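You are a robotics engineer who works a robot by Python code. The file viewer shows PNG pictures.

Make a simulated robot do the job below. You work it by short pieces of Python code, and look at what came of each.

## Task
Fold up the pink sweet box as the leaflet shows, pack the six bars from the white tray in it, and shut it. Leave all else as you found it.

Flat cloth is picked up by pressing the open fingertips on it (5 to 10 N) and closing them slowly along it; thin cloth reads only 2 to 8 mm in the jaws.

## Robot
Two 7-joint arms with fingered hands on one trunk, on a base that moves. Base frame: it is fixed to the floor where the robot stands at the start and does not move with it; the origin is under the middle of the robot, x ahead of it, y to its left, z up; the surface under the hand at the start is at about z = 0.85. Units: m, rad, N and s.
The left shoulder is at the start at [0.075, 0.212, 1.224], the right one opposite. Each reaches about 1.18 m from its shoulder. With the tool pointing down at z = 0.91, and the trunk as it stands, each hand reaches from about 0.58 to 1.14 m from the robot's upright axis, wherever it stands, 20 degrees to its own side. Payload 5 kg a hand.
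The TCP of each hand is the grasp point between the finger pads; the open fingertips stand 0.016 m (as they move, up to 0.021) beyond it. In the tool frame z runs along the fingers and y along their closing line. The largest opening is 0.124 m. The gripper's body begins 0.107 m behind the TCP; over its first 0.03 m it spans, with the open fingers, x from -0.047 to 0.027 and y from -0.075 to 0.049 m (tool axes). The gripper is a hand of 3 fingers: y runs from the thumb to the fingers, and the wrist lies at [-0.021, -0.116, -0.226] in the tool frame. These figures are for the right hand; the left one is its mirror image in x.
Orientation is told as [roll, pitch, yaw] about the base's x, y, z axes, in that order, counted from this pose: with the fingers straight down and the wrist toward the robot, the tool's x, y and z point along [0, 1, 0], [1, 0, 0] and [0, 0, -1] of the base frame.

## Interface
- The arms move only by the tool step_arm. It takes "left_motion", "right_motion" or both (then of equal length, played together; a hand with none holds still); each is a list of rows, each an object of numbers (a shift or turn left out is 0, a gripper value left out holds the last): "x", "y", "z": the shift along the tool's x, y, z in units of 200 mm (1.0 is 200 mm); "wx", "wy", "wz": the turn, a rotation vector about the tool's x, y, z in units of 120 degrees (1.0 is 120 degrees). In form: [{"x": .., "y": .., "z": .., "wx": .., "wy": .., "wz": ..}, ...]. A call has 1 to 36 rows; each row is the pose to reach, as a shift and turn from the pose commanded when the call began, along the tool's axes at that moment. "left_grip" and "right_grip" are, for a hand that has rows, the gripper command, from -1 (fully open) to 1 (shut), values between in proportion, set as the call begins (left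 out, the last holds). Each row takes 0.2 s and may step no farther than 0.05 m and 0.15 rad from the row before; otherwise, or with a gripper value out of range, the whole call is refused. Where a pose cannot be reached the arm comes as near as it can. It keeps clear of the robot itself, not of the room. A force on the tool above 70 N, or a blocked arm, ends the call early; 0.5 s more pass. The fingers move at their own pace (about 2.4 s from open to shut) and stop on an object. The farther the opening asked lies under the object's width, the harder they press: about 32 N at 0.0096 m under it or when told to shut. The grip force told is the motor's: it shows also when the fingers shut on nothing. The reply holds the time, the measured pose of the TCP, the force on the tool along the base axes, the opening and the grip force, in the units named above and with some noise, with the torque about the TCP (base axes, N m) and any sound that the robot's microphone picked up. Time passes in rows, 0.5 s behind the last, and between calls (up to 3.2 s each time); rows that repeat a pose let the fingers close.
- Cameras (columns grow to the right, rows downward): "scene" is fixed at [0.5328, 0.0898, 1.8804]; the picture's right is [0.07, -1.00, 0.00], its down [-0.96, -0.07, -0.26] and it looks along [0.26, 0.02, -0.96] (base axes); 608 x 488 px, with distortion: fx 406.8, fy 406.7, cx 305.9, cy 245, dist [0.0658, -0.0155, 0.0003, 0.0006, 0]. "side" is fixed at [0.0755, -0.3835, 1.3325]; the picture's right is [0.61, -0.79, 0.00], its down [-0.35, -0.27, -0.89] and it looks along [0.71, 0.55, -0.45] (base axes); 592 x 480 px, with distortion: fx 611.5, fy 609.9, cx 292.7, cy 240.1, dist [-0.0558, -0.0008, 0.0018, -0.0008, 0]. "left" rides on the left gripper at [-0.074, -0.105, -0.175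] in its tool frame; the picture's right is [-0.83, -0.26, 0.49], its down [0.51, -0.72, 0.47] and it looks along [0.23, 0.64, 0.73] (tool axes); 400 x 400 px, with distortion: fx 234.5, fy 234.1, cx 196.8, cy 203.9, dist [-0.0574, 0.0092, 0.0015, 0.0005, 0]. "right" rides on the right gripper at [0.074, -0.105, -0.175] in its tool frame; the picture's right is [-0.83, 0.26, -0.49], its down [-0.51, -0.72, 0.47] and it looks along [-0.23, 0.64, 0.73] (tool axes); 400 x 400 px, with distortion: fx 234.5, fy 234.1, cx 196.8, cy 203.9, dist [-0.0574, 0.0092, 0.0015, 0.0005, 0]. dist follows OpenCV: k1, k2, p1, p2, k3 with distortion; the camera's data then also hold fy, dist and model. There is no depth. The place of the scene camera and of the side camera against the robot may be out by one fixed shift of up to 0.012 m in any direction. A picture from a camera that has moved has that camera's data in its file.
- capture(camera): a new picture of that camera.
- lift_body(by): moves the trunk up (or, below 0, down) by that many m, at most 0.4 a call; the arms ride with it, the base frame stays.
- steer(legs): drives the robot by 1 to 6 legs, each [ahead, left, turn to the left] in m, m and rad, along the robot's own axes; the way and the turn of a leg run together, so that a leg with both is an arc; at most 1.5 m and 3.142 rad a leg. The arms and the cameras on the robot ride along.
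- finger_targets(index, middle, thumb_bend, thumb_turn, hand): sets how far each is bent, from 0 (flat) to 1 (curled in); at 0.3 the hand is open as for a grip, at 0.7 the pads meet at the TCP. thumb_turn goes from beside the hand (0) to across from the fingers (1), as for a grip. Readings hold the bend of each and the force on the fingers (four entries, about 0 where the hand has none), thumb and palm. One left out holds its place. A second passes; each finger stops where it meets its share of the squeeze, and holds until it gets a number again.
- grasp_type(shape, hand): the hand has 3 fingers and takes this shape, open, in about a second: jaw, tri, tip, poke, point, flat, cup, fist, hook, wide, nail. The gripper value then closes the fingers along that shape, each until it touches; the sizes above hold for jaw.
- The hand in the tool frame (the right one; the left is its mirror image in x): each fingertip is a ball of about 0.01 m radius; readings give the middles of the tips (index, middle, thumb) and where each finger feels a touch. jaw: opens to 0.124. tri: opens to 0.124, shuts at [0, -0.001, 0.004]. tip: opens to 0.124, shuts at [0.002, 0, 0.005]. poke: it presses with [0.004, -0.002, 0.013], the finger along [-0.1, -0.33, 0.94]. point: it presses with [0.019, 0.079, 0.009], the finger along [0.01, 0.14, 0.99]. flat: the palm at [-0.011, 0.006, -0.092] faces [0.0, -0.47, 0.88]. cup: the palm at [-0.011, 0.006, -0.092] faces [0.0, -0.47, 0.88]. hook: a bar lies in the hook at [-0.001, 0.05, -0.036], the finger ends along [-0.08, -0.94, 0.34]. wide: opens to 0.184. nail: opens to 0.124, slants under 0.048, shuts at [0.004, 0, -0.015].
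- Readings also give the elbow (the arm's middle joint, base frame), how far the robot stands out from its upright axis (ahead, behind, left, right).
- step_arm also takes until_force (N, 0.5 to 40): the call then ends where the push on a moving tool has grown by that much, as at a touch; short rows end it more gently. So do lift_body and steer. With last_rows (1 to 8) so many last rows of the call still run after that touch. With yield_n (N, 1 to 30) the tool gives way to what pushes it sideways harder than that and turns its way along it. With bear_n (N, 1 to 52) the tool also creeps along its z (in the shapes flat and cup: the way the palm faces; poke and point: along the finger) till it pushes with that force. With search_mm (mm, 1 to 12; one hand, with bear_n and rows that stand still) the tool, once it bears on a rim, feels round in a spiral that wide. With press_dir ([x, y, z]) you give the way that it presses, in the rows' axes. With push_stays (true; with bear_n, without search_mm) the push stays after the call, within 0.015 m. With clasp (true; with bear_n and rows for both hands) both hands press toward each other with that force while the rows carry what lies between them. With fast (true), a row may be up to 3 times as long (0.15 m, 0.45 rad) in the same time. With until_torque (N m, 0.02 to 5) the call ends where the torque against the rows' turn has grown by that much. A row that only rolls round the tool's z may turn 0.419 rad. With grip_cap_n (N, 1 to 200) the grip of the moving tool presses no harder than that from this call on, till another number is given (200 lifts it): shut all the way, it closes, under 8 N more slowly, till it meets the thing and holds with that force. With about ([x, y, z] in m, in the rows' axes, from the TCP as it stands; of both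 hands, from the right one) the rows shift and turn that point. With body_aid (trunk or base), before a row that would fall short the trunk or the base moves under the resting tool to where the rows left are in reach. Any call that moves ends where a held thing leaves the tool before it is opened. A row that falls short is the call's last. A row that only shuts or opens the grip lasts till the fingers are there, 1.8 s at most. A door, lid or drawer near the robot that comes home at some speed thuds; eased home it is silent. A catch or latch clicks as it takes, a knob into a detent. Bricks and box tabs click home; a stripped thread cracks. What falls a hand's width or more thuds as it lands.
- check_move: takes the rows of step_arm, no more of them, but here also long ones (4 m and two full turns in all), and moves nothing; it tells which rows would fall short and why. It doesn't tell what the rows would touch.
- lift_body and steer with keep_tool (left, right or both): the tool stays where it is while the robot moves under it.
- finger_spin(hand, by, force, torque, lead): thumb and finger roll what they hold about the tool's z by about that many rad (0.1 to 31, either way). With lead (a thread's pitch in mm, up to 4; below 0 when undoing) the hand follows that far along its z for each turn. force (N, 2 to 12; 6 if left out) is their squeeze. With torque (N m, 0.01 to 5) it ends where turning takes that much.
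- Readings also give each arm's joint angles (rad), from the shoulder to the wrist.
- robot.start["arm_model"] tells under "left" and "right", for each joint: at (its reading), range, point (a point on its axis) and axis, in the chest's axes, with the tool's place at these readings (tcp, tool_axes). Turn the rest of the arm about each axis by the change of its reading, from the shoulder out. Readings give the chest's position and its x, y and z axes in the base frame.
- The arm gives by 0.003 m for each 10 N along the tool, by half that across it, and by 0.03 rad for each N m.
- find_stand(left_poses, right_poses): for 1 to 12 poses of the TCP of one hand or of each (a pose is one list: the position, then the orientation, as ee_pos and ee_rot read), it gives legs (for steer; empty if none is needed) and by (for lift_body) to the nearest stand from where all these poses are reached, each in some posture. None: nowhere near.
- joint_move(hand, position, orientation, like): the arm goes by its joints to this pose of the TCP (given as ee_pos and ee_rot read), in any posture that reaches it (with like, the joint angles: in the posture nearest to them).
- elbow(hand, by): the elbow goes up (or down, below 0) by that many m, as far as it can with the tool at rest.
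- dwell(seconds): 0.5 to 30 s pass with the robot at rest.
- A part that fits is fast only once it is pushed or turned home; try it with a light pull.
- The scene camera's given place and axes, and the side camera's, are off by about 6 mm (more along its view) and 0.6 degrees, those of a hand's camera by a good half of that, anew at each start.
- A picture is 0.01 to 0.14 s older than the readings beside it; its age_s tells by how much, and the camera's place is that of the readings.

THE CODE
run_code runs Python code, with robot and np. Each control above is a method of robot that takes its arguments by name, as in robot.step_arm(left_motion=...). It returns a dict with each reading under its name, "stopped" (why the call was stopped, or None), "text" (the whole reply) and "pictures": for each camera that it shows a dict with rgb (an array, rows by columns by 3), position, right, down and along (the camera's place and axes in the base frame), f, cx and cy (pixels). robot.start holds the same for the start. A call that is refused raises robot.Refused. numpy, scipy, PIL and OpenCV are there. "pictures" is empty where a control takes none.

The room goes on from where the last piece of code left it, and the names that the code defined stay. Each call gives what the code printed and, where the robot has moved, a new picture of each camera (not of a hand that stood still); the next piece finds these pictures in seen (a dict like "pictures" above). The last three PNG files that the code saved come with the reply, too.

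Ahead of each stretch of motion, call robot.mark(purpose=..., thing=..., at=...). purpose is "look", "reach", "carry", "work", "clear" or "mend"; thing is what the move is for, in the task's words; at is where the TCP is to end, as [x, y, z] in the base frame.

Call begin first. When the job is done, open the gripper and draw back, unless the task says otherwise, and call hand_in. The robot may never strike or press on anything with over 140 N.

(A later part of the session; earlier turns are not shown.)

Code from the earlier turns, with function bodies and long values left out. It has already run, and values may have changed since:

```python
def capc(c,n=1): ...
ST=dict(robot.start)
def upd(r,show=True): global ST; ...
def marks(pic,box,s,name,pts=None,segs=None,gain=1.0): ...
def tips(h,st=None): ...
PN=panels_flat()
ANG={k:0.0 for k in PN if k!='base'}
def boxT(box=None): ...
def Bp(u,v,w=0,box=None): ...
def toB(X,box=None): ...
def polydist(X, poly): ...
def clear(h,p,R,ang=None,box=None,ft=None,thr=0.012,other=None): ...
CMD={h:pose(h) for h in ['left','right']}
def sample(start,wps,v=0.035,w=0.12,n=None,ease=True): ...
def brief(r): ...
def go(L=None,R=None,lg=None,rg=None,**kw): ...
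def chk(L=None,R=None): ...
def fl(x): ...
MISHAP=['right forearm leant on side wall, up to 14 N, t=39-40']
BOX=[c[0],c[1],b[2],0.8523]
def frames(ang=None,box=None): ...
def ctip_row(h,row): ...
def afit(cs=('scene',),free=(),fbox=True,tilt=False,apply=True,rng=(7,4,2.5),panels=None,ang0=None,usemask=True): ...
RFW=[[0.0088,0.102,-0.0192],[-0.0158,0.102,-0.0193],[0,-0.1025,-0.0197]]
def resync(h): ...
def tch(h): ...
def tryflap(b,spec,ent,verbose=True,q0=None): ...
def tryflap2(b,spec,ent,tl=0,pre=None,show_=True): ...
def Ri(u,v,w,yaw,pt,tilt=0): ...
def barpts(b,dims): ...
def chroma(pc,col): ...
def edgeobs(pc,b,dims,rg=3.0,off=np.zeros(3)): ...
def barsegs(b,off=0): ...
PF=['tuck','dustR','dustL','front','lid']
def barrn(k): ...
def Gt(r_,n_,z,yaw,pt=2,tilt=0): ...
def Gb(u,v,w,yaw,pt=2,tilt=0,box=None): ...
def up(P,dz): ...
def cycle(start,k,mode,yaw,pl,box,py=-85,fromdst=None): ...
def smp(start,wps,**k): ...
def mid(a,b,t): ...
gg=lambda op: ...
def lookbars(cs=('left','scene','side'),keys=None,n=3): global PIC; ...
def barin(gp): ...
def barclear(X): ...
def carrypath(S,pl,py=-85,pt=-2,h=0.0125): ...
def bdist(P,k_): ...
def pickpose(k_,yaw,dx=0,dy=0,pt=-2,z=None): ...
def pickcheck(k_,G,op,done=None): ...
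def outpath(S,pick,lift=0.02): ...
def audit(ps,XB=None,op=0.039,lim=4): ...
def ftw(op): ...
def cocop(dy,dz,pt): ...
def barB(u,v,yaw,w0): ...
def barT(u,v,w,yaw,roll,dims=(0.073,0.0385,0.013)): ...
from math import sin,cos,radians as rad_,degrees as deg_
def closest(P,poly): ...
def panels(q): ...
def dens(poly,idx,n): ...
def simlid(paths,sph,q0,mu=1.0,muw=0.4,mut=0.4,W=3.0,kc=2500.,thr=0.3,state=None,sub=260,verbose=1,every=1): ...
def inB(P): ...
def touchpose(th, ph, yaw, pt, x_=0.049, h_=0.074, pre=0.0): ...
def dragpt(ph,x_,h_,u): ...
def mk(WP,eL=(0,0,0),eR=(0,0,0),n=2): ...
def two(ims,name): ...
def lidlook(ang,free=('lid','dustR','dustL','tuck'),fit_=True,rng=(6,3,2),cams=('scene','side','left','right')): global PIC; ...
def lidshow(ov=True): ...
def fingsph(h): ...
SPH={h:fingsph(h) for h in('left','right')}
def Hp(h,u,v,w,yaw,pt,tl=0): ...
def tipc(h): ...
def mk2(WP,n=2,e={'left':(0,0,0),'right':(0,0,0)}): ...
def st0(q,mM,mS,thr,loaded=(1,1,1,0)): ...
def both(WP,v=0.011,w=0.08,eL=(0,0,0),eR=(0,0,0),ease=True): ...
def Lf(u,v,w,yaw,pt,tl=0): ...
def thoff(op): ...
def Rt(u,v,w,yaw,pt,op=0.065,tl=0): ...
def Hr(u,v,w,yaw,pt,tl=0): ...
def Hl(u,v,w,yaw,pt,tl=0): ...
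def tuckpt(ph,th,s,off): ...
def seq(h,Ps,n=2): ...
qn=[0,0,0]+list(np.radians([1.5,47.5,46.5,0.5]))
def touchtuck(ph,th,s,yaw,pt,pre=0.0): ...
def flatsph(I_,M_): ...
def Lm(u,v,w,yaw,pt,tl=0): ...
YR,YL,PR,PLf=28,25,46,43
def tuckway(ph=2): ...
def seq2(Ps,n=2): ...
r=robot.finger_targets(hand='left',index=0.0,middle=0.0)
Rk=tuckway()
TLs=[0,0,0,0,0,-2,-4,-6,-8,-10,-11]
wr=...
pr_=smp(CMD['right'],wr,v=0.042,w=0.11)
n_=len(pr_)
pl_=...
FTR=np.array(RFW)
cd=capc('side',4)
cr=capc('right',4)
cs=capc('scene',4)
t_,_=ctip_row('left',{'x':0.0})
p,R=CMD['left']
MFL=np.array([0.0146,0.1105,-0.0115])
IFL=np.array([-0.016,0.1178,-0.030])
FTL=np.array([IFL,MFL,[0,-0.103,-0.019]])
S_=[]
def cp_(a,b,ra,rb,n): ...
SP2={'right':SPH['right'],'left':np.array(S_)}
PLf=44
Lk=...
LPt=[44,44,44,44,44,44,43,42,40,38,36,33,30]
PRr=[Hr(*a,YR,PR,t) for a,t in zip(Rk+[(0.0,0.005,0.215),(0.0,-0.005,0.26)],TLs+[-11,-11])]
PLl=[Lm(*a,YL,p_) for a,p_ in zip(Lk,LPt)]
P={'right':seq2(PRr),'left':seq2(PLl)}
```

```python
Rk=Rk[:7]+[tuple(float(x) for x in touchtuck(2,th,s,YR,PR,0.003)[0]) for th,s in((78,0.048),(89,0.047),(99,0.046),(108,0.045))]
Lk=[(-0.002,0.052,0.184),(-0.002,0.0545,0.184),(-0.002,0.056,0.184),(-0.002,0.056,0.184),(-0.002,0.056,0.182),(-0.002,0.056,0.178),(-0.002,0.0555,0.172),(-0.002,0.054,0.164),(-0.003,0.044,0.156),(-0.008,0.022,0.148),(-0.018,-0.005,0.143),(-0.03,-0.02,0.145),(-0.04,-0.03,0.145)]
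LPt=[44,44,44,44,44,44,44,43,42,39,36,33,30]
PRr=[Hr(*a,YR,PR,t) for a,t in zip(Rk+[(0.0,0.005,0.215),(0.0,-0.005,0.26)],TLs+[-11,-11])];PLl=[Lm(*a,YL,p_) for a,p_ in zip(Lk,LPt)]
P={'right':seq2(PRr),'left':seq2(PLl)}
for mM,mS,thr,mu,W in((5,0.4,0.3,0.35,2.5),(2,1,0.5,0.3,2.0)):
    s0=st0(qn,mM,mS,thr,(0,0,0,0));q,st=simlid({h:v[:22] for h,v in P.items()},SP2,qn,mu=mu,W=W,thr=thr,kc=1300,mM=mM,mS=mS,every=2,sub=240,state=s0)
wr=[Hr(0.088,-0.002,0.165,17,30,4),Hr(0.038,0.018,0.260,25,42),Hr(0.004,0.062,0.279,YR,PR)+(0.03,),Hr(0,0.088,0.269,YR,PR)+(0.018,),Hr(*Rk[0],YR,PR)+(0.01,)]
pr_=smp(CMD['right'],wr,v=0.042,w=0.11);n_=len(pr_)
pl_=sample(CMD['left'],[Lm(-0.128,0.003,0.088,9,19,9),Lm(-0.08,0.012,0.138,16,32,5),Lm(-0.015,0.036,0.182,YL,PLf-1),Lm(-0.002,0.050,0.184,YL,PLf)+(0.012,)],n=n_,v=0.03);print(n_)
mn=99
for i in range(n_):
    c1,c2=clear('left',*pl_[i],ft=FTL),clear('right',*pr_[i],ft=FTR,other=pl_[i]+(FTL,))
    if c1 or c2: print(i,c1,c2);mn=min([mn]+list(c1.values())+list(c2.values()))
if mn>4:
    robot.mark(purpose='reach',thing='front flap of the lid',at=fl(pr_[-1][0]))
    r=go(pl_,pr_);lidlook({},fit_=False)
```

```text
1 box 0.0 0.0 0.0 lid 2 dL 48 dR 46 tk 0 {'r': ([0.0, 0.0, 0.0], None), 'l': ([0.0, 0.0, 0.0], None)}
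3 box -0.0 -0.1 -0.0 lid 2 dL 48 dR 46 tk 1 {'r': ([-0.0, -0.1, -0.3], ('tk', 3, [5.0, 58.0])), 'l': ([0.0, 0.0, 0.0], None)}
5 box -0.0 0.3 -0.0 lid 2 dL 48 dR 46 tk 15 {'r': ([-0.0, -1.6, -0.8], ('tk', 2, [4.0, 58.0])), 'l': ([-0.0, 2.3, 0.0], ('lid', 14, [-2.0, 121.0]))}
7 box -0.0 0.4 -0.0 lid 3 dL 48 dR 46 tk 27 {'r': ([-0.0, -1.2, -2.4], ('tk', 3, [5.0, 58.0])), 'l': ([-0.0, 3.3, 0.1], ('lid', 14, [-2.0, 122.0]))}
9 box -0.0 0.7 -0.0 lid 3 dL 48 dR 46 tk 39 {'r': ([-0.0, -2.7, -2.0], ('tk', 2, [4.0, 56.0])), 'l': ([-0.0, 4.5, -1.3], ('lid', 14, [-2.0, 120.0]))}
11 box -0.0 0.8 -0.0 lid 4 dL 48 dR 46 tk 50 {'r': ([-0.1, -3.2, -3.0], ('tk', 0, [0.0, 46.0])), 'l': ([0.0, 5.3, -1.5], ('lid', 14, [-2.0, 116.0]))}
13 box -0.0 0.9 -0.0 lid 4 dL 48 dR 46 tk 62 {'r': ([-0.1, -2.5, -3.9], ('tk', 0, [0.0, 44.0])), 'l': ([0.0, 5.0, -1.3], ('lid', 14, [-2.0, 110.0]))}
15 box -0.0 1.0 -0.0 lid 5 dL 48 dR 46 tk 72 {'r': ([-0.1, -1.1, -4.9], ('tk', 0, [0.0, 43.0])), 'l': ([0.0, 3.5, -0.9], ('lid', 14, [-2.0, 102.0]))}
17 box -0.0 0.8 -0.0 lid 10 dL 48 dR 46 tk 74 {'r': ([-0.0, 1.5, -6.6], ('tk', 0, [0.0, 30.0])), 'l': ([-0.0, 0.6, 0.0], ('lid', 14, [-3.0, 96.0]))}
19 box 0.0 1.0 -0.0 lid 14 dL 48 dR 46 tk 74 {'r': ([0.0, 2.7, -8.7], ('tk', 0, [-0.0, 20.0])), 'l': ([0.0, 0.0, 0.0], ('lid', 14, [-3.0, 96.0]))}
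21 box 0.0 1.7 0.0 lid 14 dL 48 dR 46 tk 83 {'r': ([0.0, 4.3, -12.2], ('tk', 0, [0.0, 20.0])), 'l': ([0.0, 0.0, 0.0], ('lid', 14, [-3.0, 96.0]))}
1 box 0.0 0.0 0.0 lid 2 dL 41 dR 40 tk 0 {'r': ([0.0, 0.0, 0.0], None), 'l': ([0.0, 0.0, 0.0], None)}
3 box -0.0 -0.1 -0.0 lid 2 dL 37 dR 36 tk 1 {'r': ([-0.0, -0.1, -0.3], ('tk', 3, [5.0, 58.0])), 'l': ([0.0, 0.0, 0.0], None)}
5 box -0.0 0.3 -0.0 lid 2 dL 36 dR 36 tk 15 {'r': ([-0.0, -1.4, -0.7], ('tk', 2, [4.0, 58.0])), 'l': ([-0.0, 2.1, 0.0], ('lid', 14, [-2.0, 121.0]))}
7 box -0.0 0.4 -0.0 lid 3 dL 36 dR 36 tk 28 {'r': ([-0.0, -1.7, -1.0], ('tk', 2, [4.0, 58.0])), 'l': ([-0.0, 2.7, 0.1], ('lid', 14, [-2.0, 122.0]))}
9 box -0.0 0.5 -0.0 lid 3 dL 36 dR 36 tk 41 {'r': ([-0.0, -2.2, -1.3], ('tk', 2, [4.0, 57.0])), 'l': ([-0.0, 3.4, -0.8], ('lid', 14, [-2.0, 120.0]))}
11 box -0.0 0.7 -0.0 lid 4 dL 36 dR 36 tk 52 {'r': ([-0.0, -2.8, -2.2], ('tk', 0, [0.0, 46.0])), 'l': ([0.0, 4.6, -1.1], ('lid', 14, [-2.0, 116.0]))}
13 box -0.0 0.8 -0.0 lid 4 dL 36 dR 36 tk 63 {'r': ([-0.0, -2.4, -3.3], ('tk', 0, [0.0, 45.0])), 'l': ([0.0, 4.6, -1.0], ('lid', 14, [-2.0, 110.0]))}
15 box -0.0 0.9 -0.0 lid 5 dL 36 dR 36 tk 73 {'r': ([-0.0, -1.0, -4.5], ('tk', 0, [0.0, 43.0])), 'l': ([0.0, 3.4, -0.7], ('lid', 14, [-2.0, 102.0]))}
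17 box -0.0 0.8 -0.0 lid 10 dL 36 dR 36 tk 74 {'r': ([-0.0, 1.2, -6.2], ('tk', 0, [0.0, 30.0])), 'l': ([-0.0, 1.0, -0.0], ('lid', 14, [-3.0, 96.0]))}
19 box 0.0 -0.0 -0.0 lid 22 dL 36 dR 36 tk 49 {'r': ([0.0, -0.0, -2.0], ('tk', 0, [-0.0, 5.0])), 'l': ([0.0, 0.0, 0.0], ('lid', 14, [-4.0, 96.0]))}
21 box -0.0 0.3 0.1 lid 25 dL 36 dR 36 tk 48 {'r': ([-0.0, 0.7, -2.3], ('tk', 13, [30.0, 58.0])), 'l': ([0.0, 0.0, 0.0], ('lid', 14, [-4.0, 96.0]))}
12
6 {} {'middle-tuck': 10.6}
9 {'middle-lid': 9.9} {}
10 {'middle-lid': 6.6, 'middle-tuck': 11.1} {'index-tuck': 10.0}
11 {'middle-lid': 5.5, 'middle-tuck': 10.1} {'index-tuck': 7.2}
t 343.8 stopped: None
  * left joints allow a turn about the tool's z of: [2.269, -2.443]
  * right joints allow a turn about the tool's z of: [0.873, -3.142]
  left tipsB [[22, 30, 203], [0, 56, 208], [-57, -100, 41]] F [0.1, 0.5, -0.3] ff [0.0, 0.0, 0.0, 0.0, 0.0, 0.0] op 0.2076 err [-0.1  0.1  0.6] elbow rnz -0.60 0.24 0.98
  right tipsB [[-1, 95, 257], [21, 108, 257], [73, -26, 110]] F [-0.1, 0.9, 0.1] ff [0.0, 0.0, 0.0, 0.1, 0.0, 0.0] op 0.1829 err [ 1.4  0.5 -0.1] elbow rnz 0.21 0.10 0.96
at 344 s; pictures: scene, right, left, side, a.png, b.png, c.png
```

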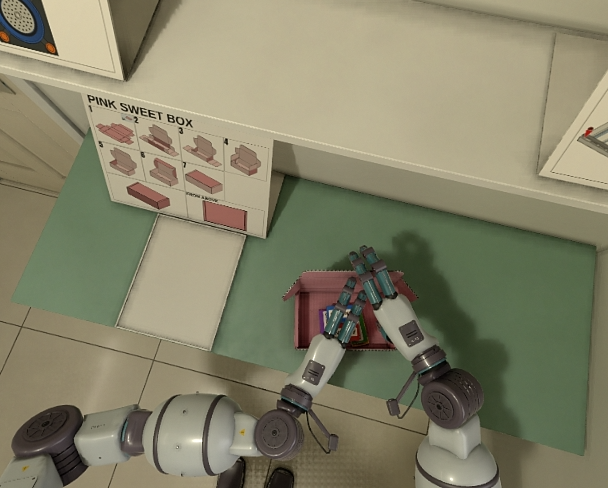

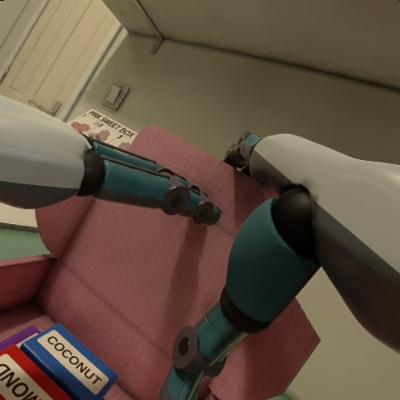

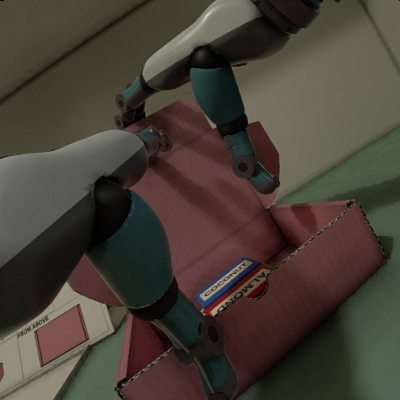

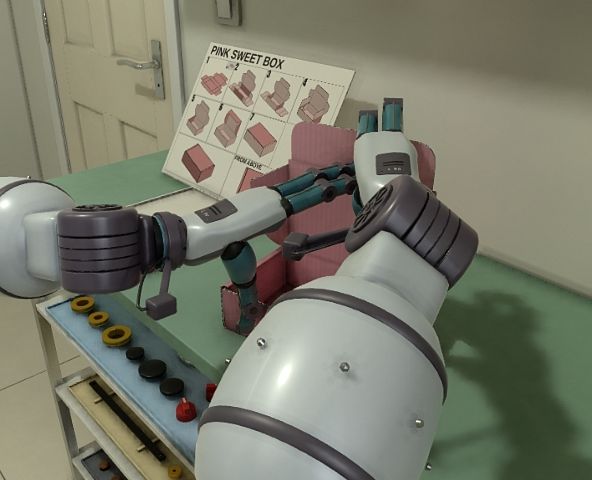

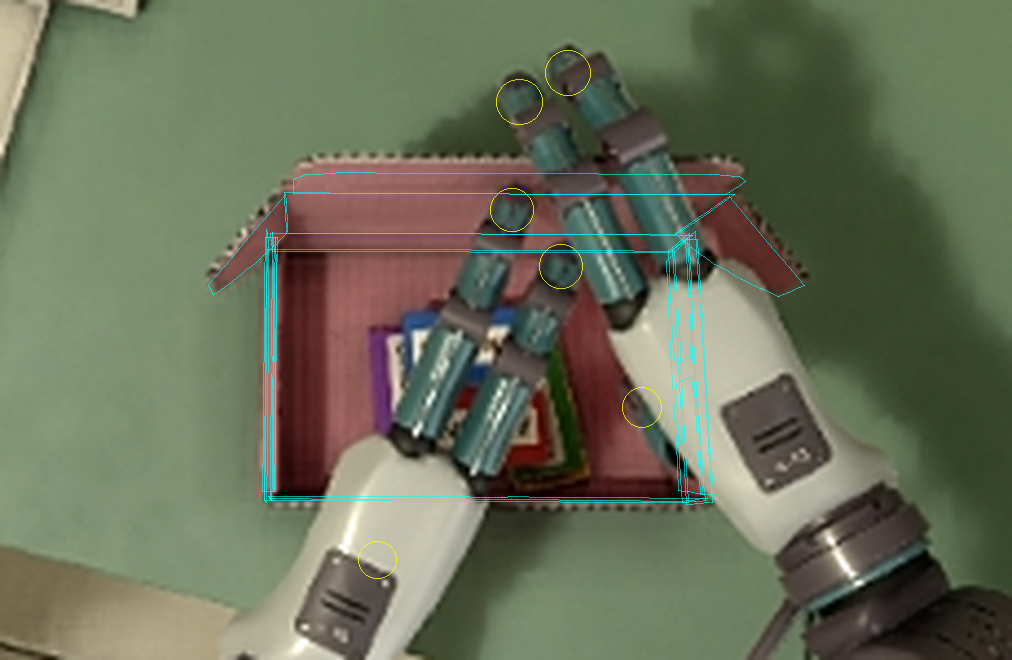

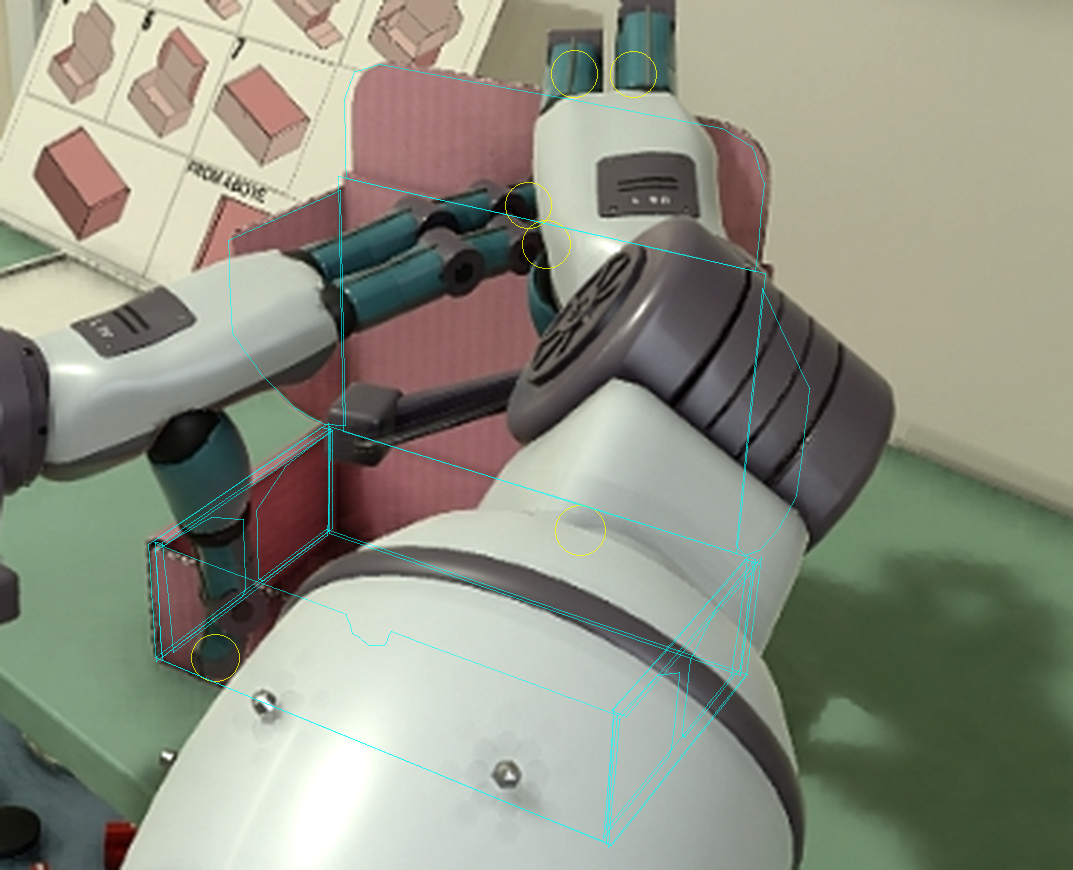

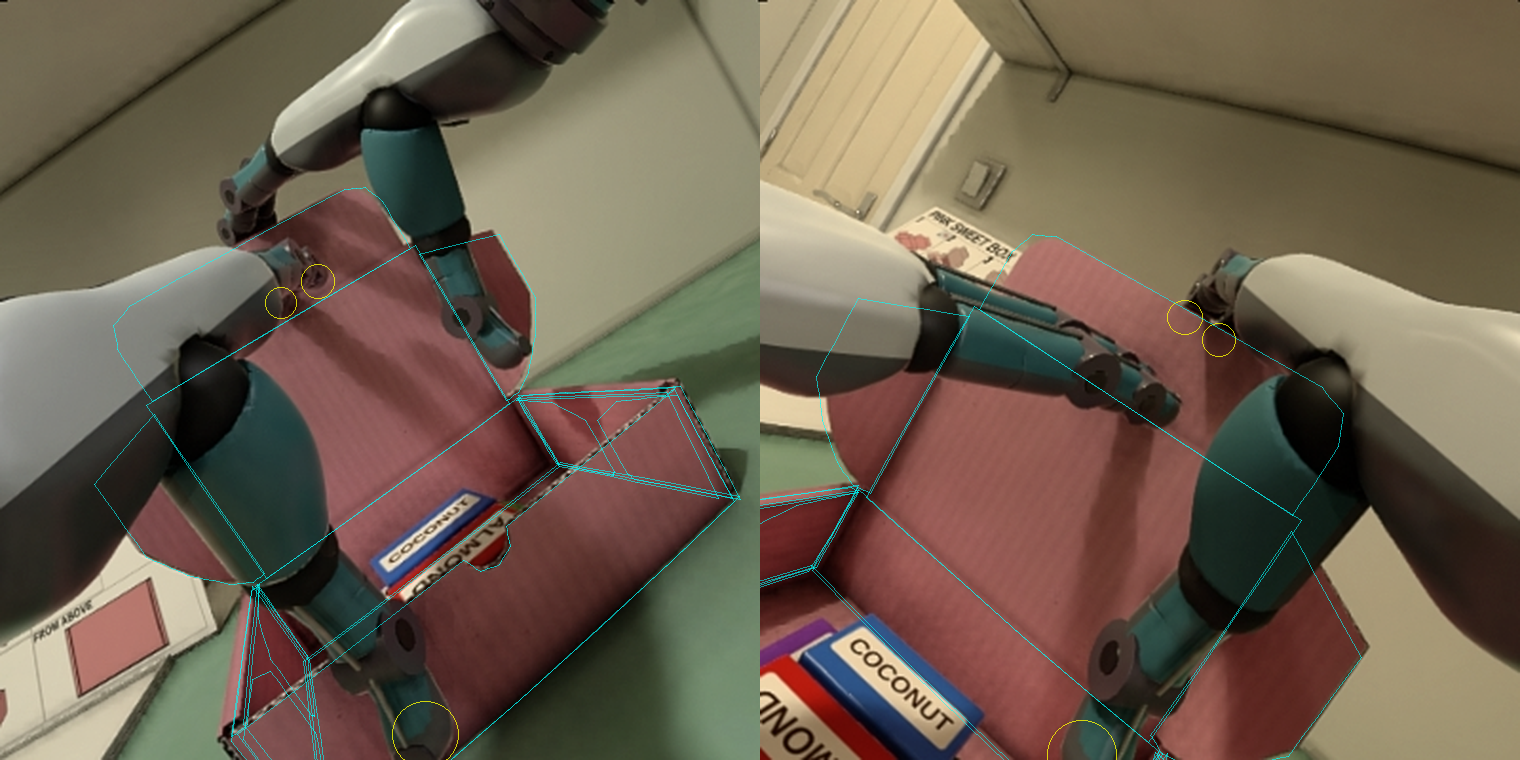

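```python
print(ST['left_fingertips'],ST['left_bend'])
t_,_=ctip_row('left',{'x':0.0});p,R=CMD['left'];F2=(t_-p)@R;print(np.round(F2,4))
FTL=(np.array(ST['left_fingertips'])+F2)/2;IFL,MFL=FTL[0],FTL[1]
afit(('scene','side','left','right'),free=('lid','tuck'),rng=(4,2),panels=PF,usemask=False,apply=False)
SP2={'right':SPH['right'],'left':flatsph(IFL,MFL)}
print(np.round(toB(CMD['left'][0]+CMD['left'][1]@MFL),4))
Rk=[tuple(float(x) for x in touchtuck(1.5,th,s,YR,PR,pre)[0]) for th,s,pre in((0,0.057,-0.003),(0,0.056,0.001),(14,0.052,0.003),(28,0.049,0.003),(42,0.048,0.003),(55,0.048,0.003),(67,0.048,0.003),(78,0.048,0.003),(89,0.048,0.003),(99,0.048,0.003),(109,0.048,0.003))]
Lk=[(-0.002,0.0535,0.190),(-0.002,0.055,0.185),(-0.002,0.0565,0.185),(-0.002,0.0565,0.185),(-0.002,0.0565,0.185),(-0.002,0.0565,0.185),(-0.002,0.0565,0.184),(-0.002,0.0565,0.181),(-0.002,0.056,0.176),(-0.002,0.0555,0.170),(-0.002,0.055,0.164)]
LPt=[43,42,42,42,42,42,42,41.5,40.5,39,37.5]
PRr=[Hr(*a,YR,PR,t) for a,t in zip(Rk,TLs)];PLl=[Lm(*a,YL,p_) for a,p_ in zip(Lk,LPt)]
P={'right':seq2([CMD['right']]+PRr),'left':seq2([CMD['left']]+PLl)}
qn=[0,0,0]+list(np.radians([0,47.5,46.5,0.0]))
for mM,mS,thr,mu,W in((5,0.4,0.3,0.35,2.5),(2,1,0.5,0.3,2.0)):
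    s0=st0(qn,mM,mS,thr,(0,0,0,0));q,st=simlid(P,SP2,qn,mu=mu,W=W,thr=thr,kc=1300,mM=mM,mS=mS,every=2,sub=240,state=s0)
for i,th in enumerate((0,0,14,28,42,55,67,78,88,97,106)):
    X=SP2['left'][:,:3]@PLl[i][1].T+PLl[i][0];Fr=frames(dict(tuck=th,lid=3));d=(polydist((X-Fr['tuck'][1])@Fr['tuck'][0],PN['tuck'][2])-SP2['left'][:,3]).min()
    print(th,'finger-tuck %.1f'%(d*1000),np.round(toB(PLl[i][0]+FTL[2]@PLl[i][1].T)*1000),np.round(toB(PRr[i][0]+FTR[2]@PRr[i][1].T)*1000),{a:b for a,b in clear('left',*PLl[i],ang=dict(tuck=th),ft=FTL).items() if a[:3] not in('ind','mid')},{a:b for a,b in clear('right',*PRr[i],ang=dict(tuck=th),ft=FTR,other=PLl[i]+(FTL,)).items() if a[:3] not in('ind','mid')})
chk(PLl,PRr)
```

```text
[[-0.016, 0.1182, -0.0299], [0.0149, 0.1312, -0.0241], [0.0005, -0.1037, -0.0189]] [0.0, 0.0, 0.0, 1.0]
[[-0.0162  0.1193 -0.0304]
 [ 0.0143  0.1315 -0.0242]
 [-0.0008 -0.1027 -0.0195]]
box r -0.0959 n 0.6275 yaw 13.5 [0.8523] {'lid': 0.2, 'tuck': 0.6} n 235 med res 0.55 {'sc.tuck': 24, 'sc.lid': 6, 'si.tuck': 29, 'si.lid': 2, 'le.tuck': 15, 'le.lid': 2, 'ri.tuck': 19}
[0.0006 0.0556 0.2076]
1 box 0.0 0.0 0.0 lid 0 dL 48 dR 46 tk 0 {'r': ([0.0, 0.0, 0.0], None), 'l': ([0.0, 0.0, 0.0], None)}
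3 box 0.0 0.0 0.0 lid 0 dL 48 dR 46 tk 0 {'r': ([0.0, 0.0, 0.0], None), 'l': ([0.0, 0.0, 0.0], None)}
5 box -0.0 -0.1 -0.0 lid 2 dL 48 dR 46 tk 0 {'r': ([-0.0, -0.2, -0.5], ('tk', 3, [5.0, 58.0])), 'l': ([0.0, 0.0, 0.0], None)}
7 box -0.0 0.2 -0.0 lid 2 dL 48 dR 46 tk 14 {'r': ([-0.0, -1.7, -1.0], ('tk', 2, [4.0, 58.0])), 'l': ([-0.0, 2.1, 0.0], ('lid', 12, [-2.0, 122.0]))}
9 box -0.0 0.4 -0.0 lid 2 dL 48 dR 46 tk 26 {'r': ([-0.0, -1.3, -3.0], ('tk', 3, [5.0, 58.0])), 'l': ([-0.0, 2.5, 0.1], ('lid', 12, [-2.0, 122.0]))}
11 box -0.0 0.6 -0.0 lid 3 dL 48 dR 46 tk 39 {'r': ([-0.0, -2.7, -2.1], ('tk', 2, [4.0, 56.0])), 'l': ([-0.0, 4.1, 0.2], ('lid', 12, [-2.0, 123.0]))}
13 box -0.0 0.6 -0.0 lid 3 dL 48 dR 46 tk 50 {'r': ([-0.1, -3.2, -3.0], ('tk', 0, [0.0, 45.0])), 'l': ([0.0, 4.9, 0.3], ('lid', 12, [-2.0, 123.0]))}
15 box -0.0 0.7 -0.0 lid 3 dL 48 dR 46 tk 62 {'r': ([-0.1, -3.2, -3.6], ('tk', 0, [0.0, 45.0])), 'l': ([0.0, 5.1, -1.0], ('lid', 12, [-2.0, 122.0]))}
17 box -0.0 0.8 -0.0 lid 3 dL 48 dR 46 tk 74 {'r': ([-0.1, -2.7, -4.3], ('tk', 0, [0.0, 44.0])), 'l': ([-0.0, 4.8, -1.4], ('lid', 12, [-2.0, 119.0]))}
19 box -0.0 0.9 -0.0 lid 4 dL 48 dR 46 tk 85 {'r': ([-0.0, -1.8, -5.0], ('tk', 0, [0.0, 44.0])), 'l': ([-0.0, 4.1, -1.2], ('lid', 12, [-2.0, 114.0]))}
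21 box -0.0 0.9 -0.0 lid 4 dL 48 dR 46 tk 93 {'r': ([-0.0, -1.1, -5.4], ('tk', 0, [0.0, 44.0])), 'l': ([-0.0, 3.5, -1.0], ('lid', 12, [-2.0, 108.0]))}
23 box -0.0 0.9 -0.0 lid 4 dL 48 dR 46 tk 101 {'r': ([-0.0, -0.4, -6.1], ('tk', 0, [0.0, 44.0])), 'l': ([0.0, 2.8, -0.5], ('tk', 17, [-26.0, 58.0]))}
1 box 0.0 0.0 0.0 lid 0 dL 41 dR 40 tk 0 {'r': ([0.0, 0.0, 0.0], None), 'l': ([0.0, 0.0, 0.0], None)}
3 box 0.0 0.0 0.0 lid 0 dL 37 dR 36 tk 0 {'r': ([0.0, 0.0, 0.0], None), 'l': ([0.0, 0.0, 0.0], None)}
5 box -0.0 -0.1 -0.0 lid 2 dL 36 dR 36 tk 0 {'r': ([-0.0, -0.2, -0.5], ('tk', 3, [5.0, 58.0])), 'l': ([0.0, 0.0, 0.0], None)}
7 box -0.0 0.2 -0.0 lid 2 dL 36 dR 36 tk 14 {'r': ([-0.0, -1.6, -1.0], ('tk', 2, [4.0, 58.0])), 'l': ([-0.0, 1.9, 0.0], ('lid', 12, [-2.0, 122.0]))}
9 box -0.0 0.3 -0.0 lid 2 dL 36 dR 36 tk 28 {'r': ([-0.0, -1.0, -2.1], ('tk', 3, [5.0, 58.0])), 'l': ([-0.0, 2.0, 0.0], ('lid', 12, [-2.0, 122.0]))}
11 box -0.0 0.4 -0.0 lid 3 dL 36 dR 36 tk 40 {'r': ([-0.0, -2.2, -1.2], ('tk', 2, [4.0, 57.0])), 'l': ([-0.0, 3.2, 0.1], ('lid', 12, [-2.0, 122.0]))}
13 box -0.0 0.5 -0.0 lid 3 dL 36 dR 36 tk 52 {'r': ([-0.0, -2.8, -2.2], ('tk', 0, [0.0, 46.0])), 'l': ([-0.0, 4.2, 0.2], ('lid', 12, [-2.0, 123.0]))}
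15 box -0.0 0.7 -0.0 lid 3 dL 36 dR 36 tk 64 {'r': ([-0.0, -2.7, -3.2], ('tk', 0, [0.0, 45.0])), 'l': ([-0.0, 4.4, -1.0], ('lid', 12, [-2.0, 122.0]))}
17 box -0.0 0.8 -0.0 lid 3 dL 36 dR 36 tk 75 {'r': ([-0.0, -2.2, -4.1], ('tk', 0, [-0.0, 45.0])), 'l': ([-0.0, 4.2, -1.0], ('lid', 12, [-2.0, 119.0]))}
19 box -0.0 0.9 -0.0 lid 4 dL 36 dR 36 tk 86 {'r': ([-0.0, -1.6, -4.9], ('tk', 0, [-0.0, 44.0])), 'l': ([0.0, 3.8, -0.9], ('lid', 12, [-2.0, 114.0]))}
21 box -0.0 1.0 -0.0 lid 4 dL 36 dR 36 tk 93 {'r': ([-0.0, -0.9, -5.5], ('tk', 0, [-0.0, 44.0])), 'l': ([0.0, 3.4, -0.8], ('lid', 12, [-2.0, 108.0]))}
23 box -0.0 1.0 -0.0 lid 4 dL 36 dR 36 tk 101 {'r': ([-0.0, -0.2, -6.1], ('tk', 0, [-0.0, 44.0])), 'l': ([0.0, 2.8, -0.5], ('tk', 17, [-26.0, 58.0]))}
0 finger-tuck 1.4 [ -60. -105.   26.] [ 74. -32. 111.] {} {}
0 finger-tuck 4.3 [ -61. -106.   24.] [ 74. -41. 110.] {} {}
14 finger-tuck 3.5 [ -61. -105.   24.] [ 74. -57. 107.] {} {}
28 finger-tuck 3.5 [ -61. -105.   24.] [ 74. -70. 101.] {} {}
42 finger-tuck 3.5 [ -61. -105.   24.] [ 74. -82.  93.] {} {}
55 finger-tuck 3.5 [ -61. -105.   24.] [ 78. -88.  86.] {} {}
67 finger-tuck 4.4 [ -61. -105.   23.] [ 83. -92.  79.] {} {}
78 finger-tuck 6.9 [ -61. -106.   22.] [ 87. -93.  71.] {} {}
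88 finger-tuck 4.2 [ -63. -109.   20.] [ 92. -93.  63.] {} {}
97 finger-tuck -0.3 [ -64. -113.   19.] [ 96. -92.  58.] {'thumb-table': 10.9} {'thumb-front': 11.0}
106 finger-tuck -4.4 [ -66. -117.   17.] [ 98. -91.  52.] {'thumb-table': 9.6} {'thumb-front': 9.8}
every row is in reach
left fingertips at the last pose, as now bent (base frame): [[0.665, -0.023, 1.014], [0.688, 0.001, 1.017], [0.512, 0.051, 0.87]]
right fingertips at the last pose, as now bent (base frame): [[0.651, -0.003, 1.045], [0.666, -0.023, 1.05], [0.551, -0.11, 0.903]]
at 344 s; pictures: scene, side
```

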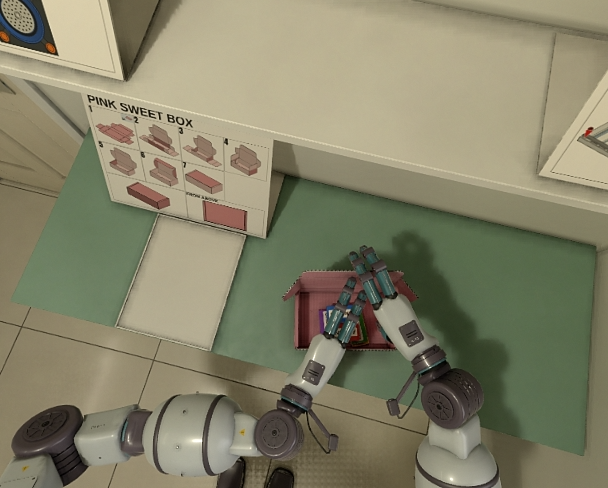

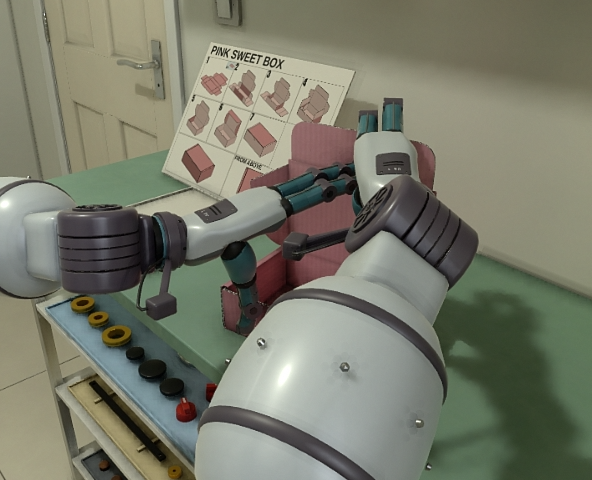

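```python
Lk[-2]=(-0.002,0.0555,0.168);Lk[-1]=(-0.002,0.055,0.160);LPt[-2]=38;LPt[-1]=35.5
PLl=[Lm(*a,YL,p_) for a,p_ in zip(Lk,LPt)]
L_=[Lm(-0.0005,0.054,0.200,YL,43.5)]+PLl;R_=[CMD['right']]+PRr
robot.mark(purpose='work',thing='front flap of the lid',at=fl(R_[-1][0]))
r=go(L_,R_);print(tch('left'),tch('right'))
Rb=boxT()[1];print(np.array(ST['left_force'])@Rb,np.array(ST['right_force'])@Rb)
lidlook(dict(lid=4,tuck=100),fit_=False)
```

```text
t 346.8 stopped: None
  * right_touch: [[0.0097, 0.0959, -0.0153], -, -]
  * left joints allow a turn about the tool's z of: [2.094, -2.094]
  * right joints allow a turn about the tool's z of: [1.222, -4.538]
  left tipsB [[21, 28, 156], [-1, 54, 159], [-67, -123, 18]] F [-0.2, -0.5, 0.7] ff [0.0, 0.0, 0.0, 0.0, 0.0, 0.0] op 0.2076 err [-1.1 -1.6 -0.9] elbow rnz -0.60 0.25 0.98
  right tipsB [[-1, 18, 195], [21, 31, 200], [97, -89, 51]] F [-0.4, 0.5, 4.3] ff [4.8, 0.1, 0.0, 0.1, 0.0, 0.0] op 0.1829 err [0.4 0.7 1.2] elbow rnz 0.24 0.02 0.96
[None, None, None] [[0.2, 17.0, 188.5], None, None]
[ 0.4832 -0.2378  0.7   ] [-0.5292 -0.3605  4.3   ]
at 347 s; pictures: scene, right, left, side, a.png, b.png, c.png
```

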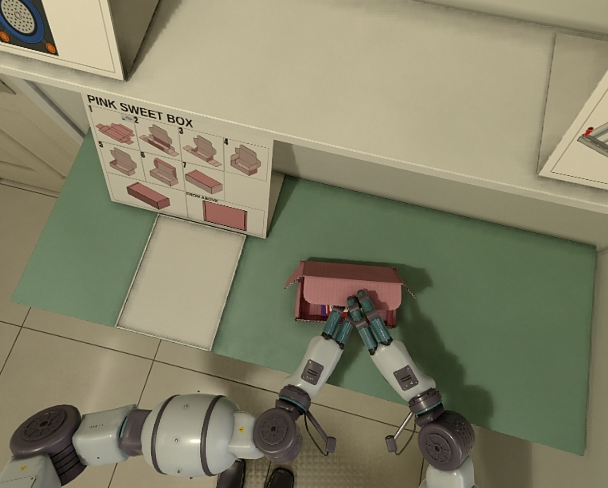

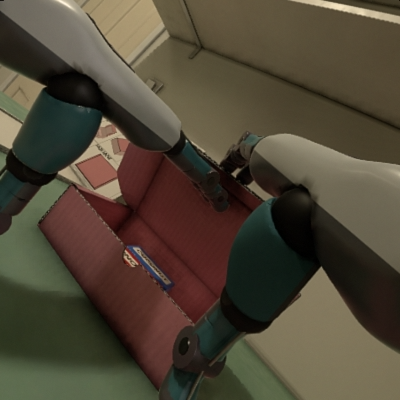

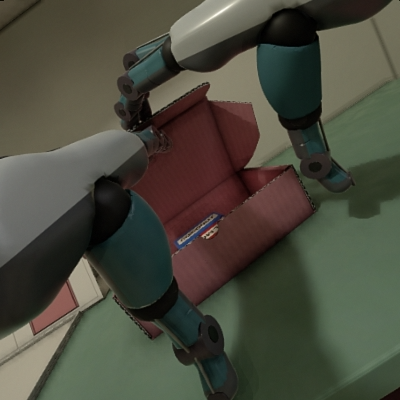

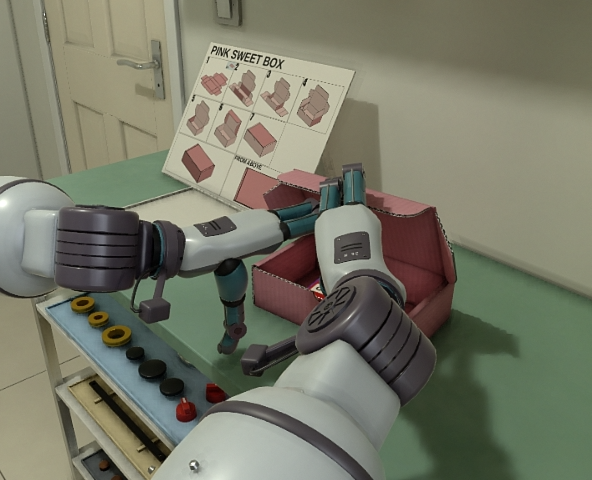

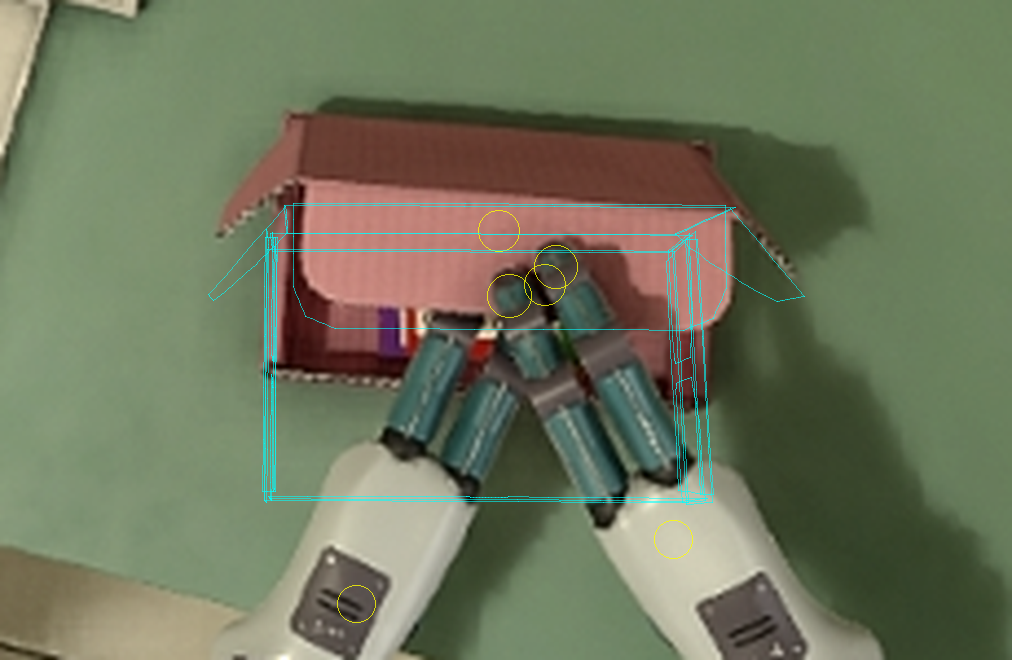

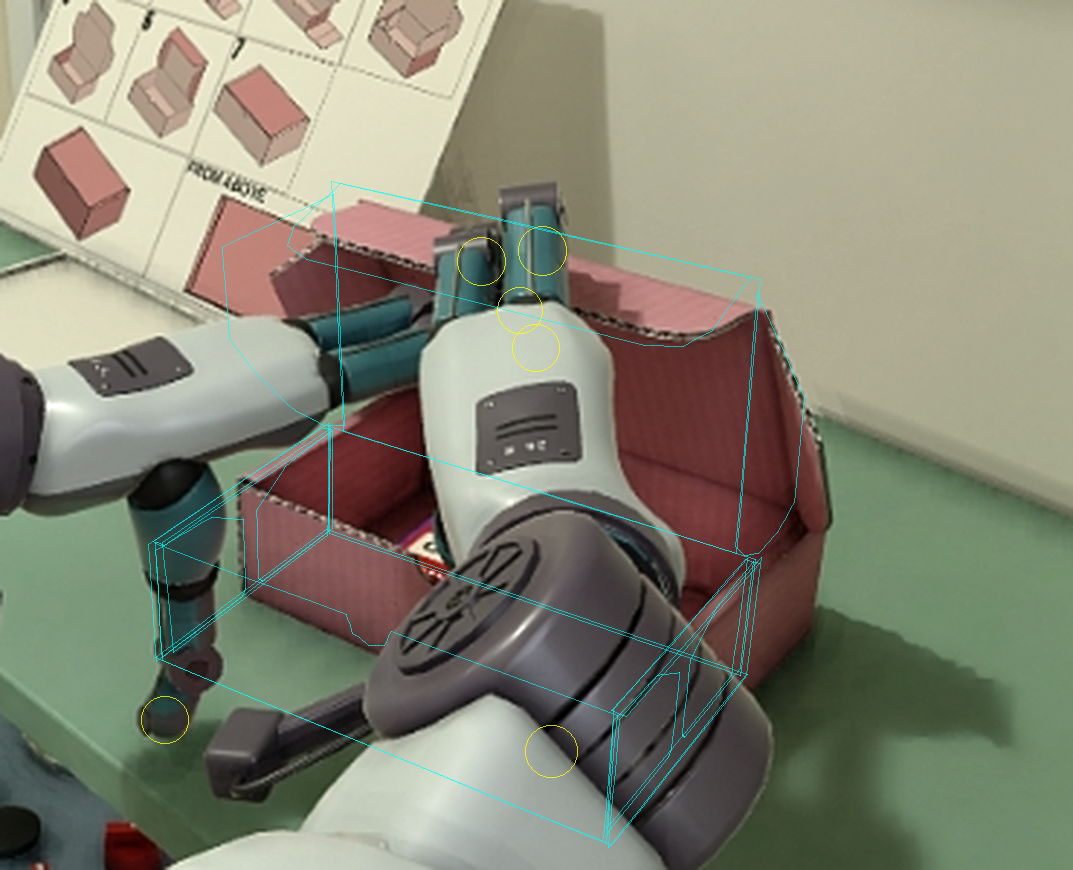

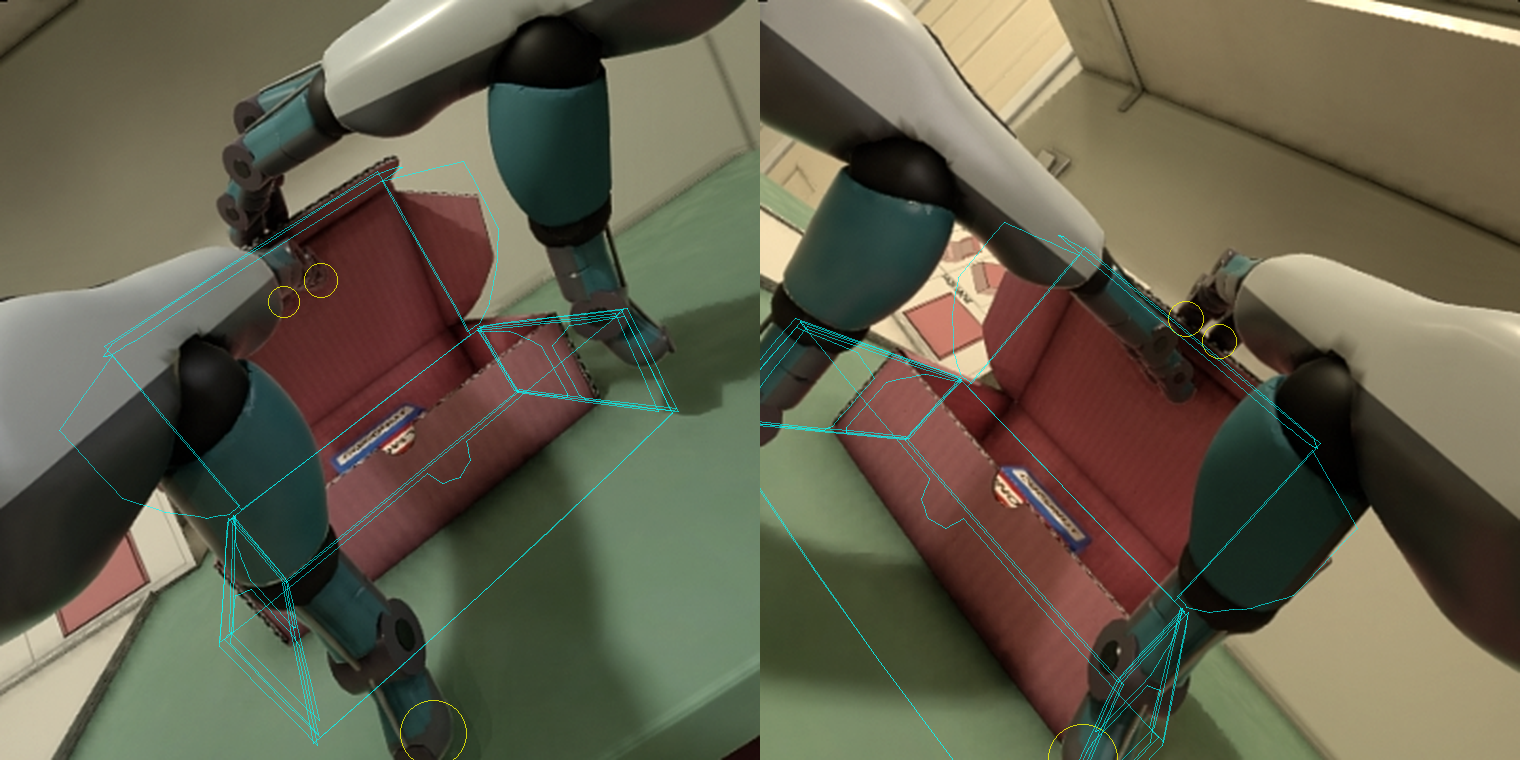

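```python
MISHAP.append('box slid ~6 cm back while creasing the front flap')
Bprev=list(BOX)
c=Bp(0.003,0.062);BOX[0],BOX[1]=c[0],c[1];BOX[2]-=rad_(4)
ANG.update(lid=27,tuck=60,dustL=47,dustR=47)
afit(('scene','side','left','right'),free=('lid','dustR','dustL','tuck'),rng=(8,5,3,2),panels=PF,usemask=False)
lidshow()
print(np.round(toB(tips('left'))*1000,1),np.round(toB(tips('right'))*1000,1),tch('right'))
```

```text
box r -0.1052 n 0.6867 yaw 9.0 [0.8523] {'lid': 26.0, 'dustR': 46.1, 'dustL': 46.9, 'tuck': 57.2} n 300 med res 0.43 {'sc.tuck': 7, 'sc.dustR': 6, 'sc.dustL': 17, 'sc.lid': 43, 'si.tuck': 27, 'si.dustR': 17, 'si.dustL': 6, 'si.lid': 23, 'le.tuck': 16, 'le.dustR': 21, 'le.lid': 1, 'ri.tuck': 7, 'ri.dustR': 3, 'ri.dustL': 13}
[[  18.3  -31.4  156.3]
 [  -5.8   -7.5  159. ]
 [ -57.4 -189.1   18.3]] [[  -2.6  -43.7  194.7]
 [  17.7  -29.   199.8]
 [ 103.7 -142.4   51. ]] [[-1.5, -44.2, 188.5], None, None]
at 347 s; pictures: a.png, b.png, c.png
```

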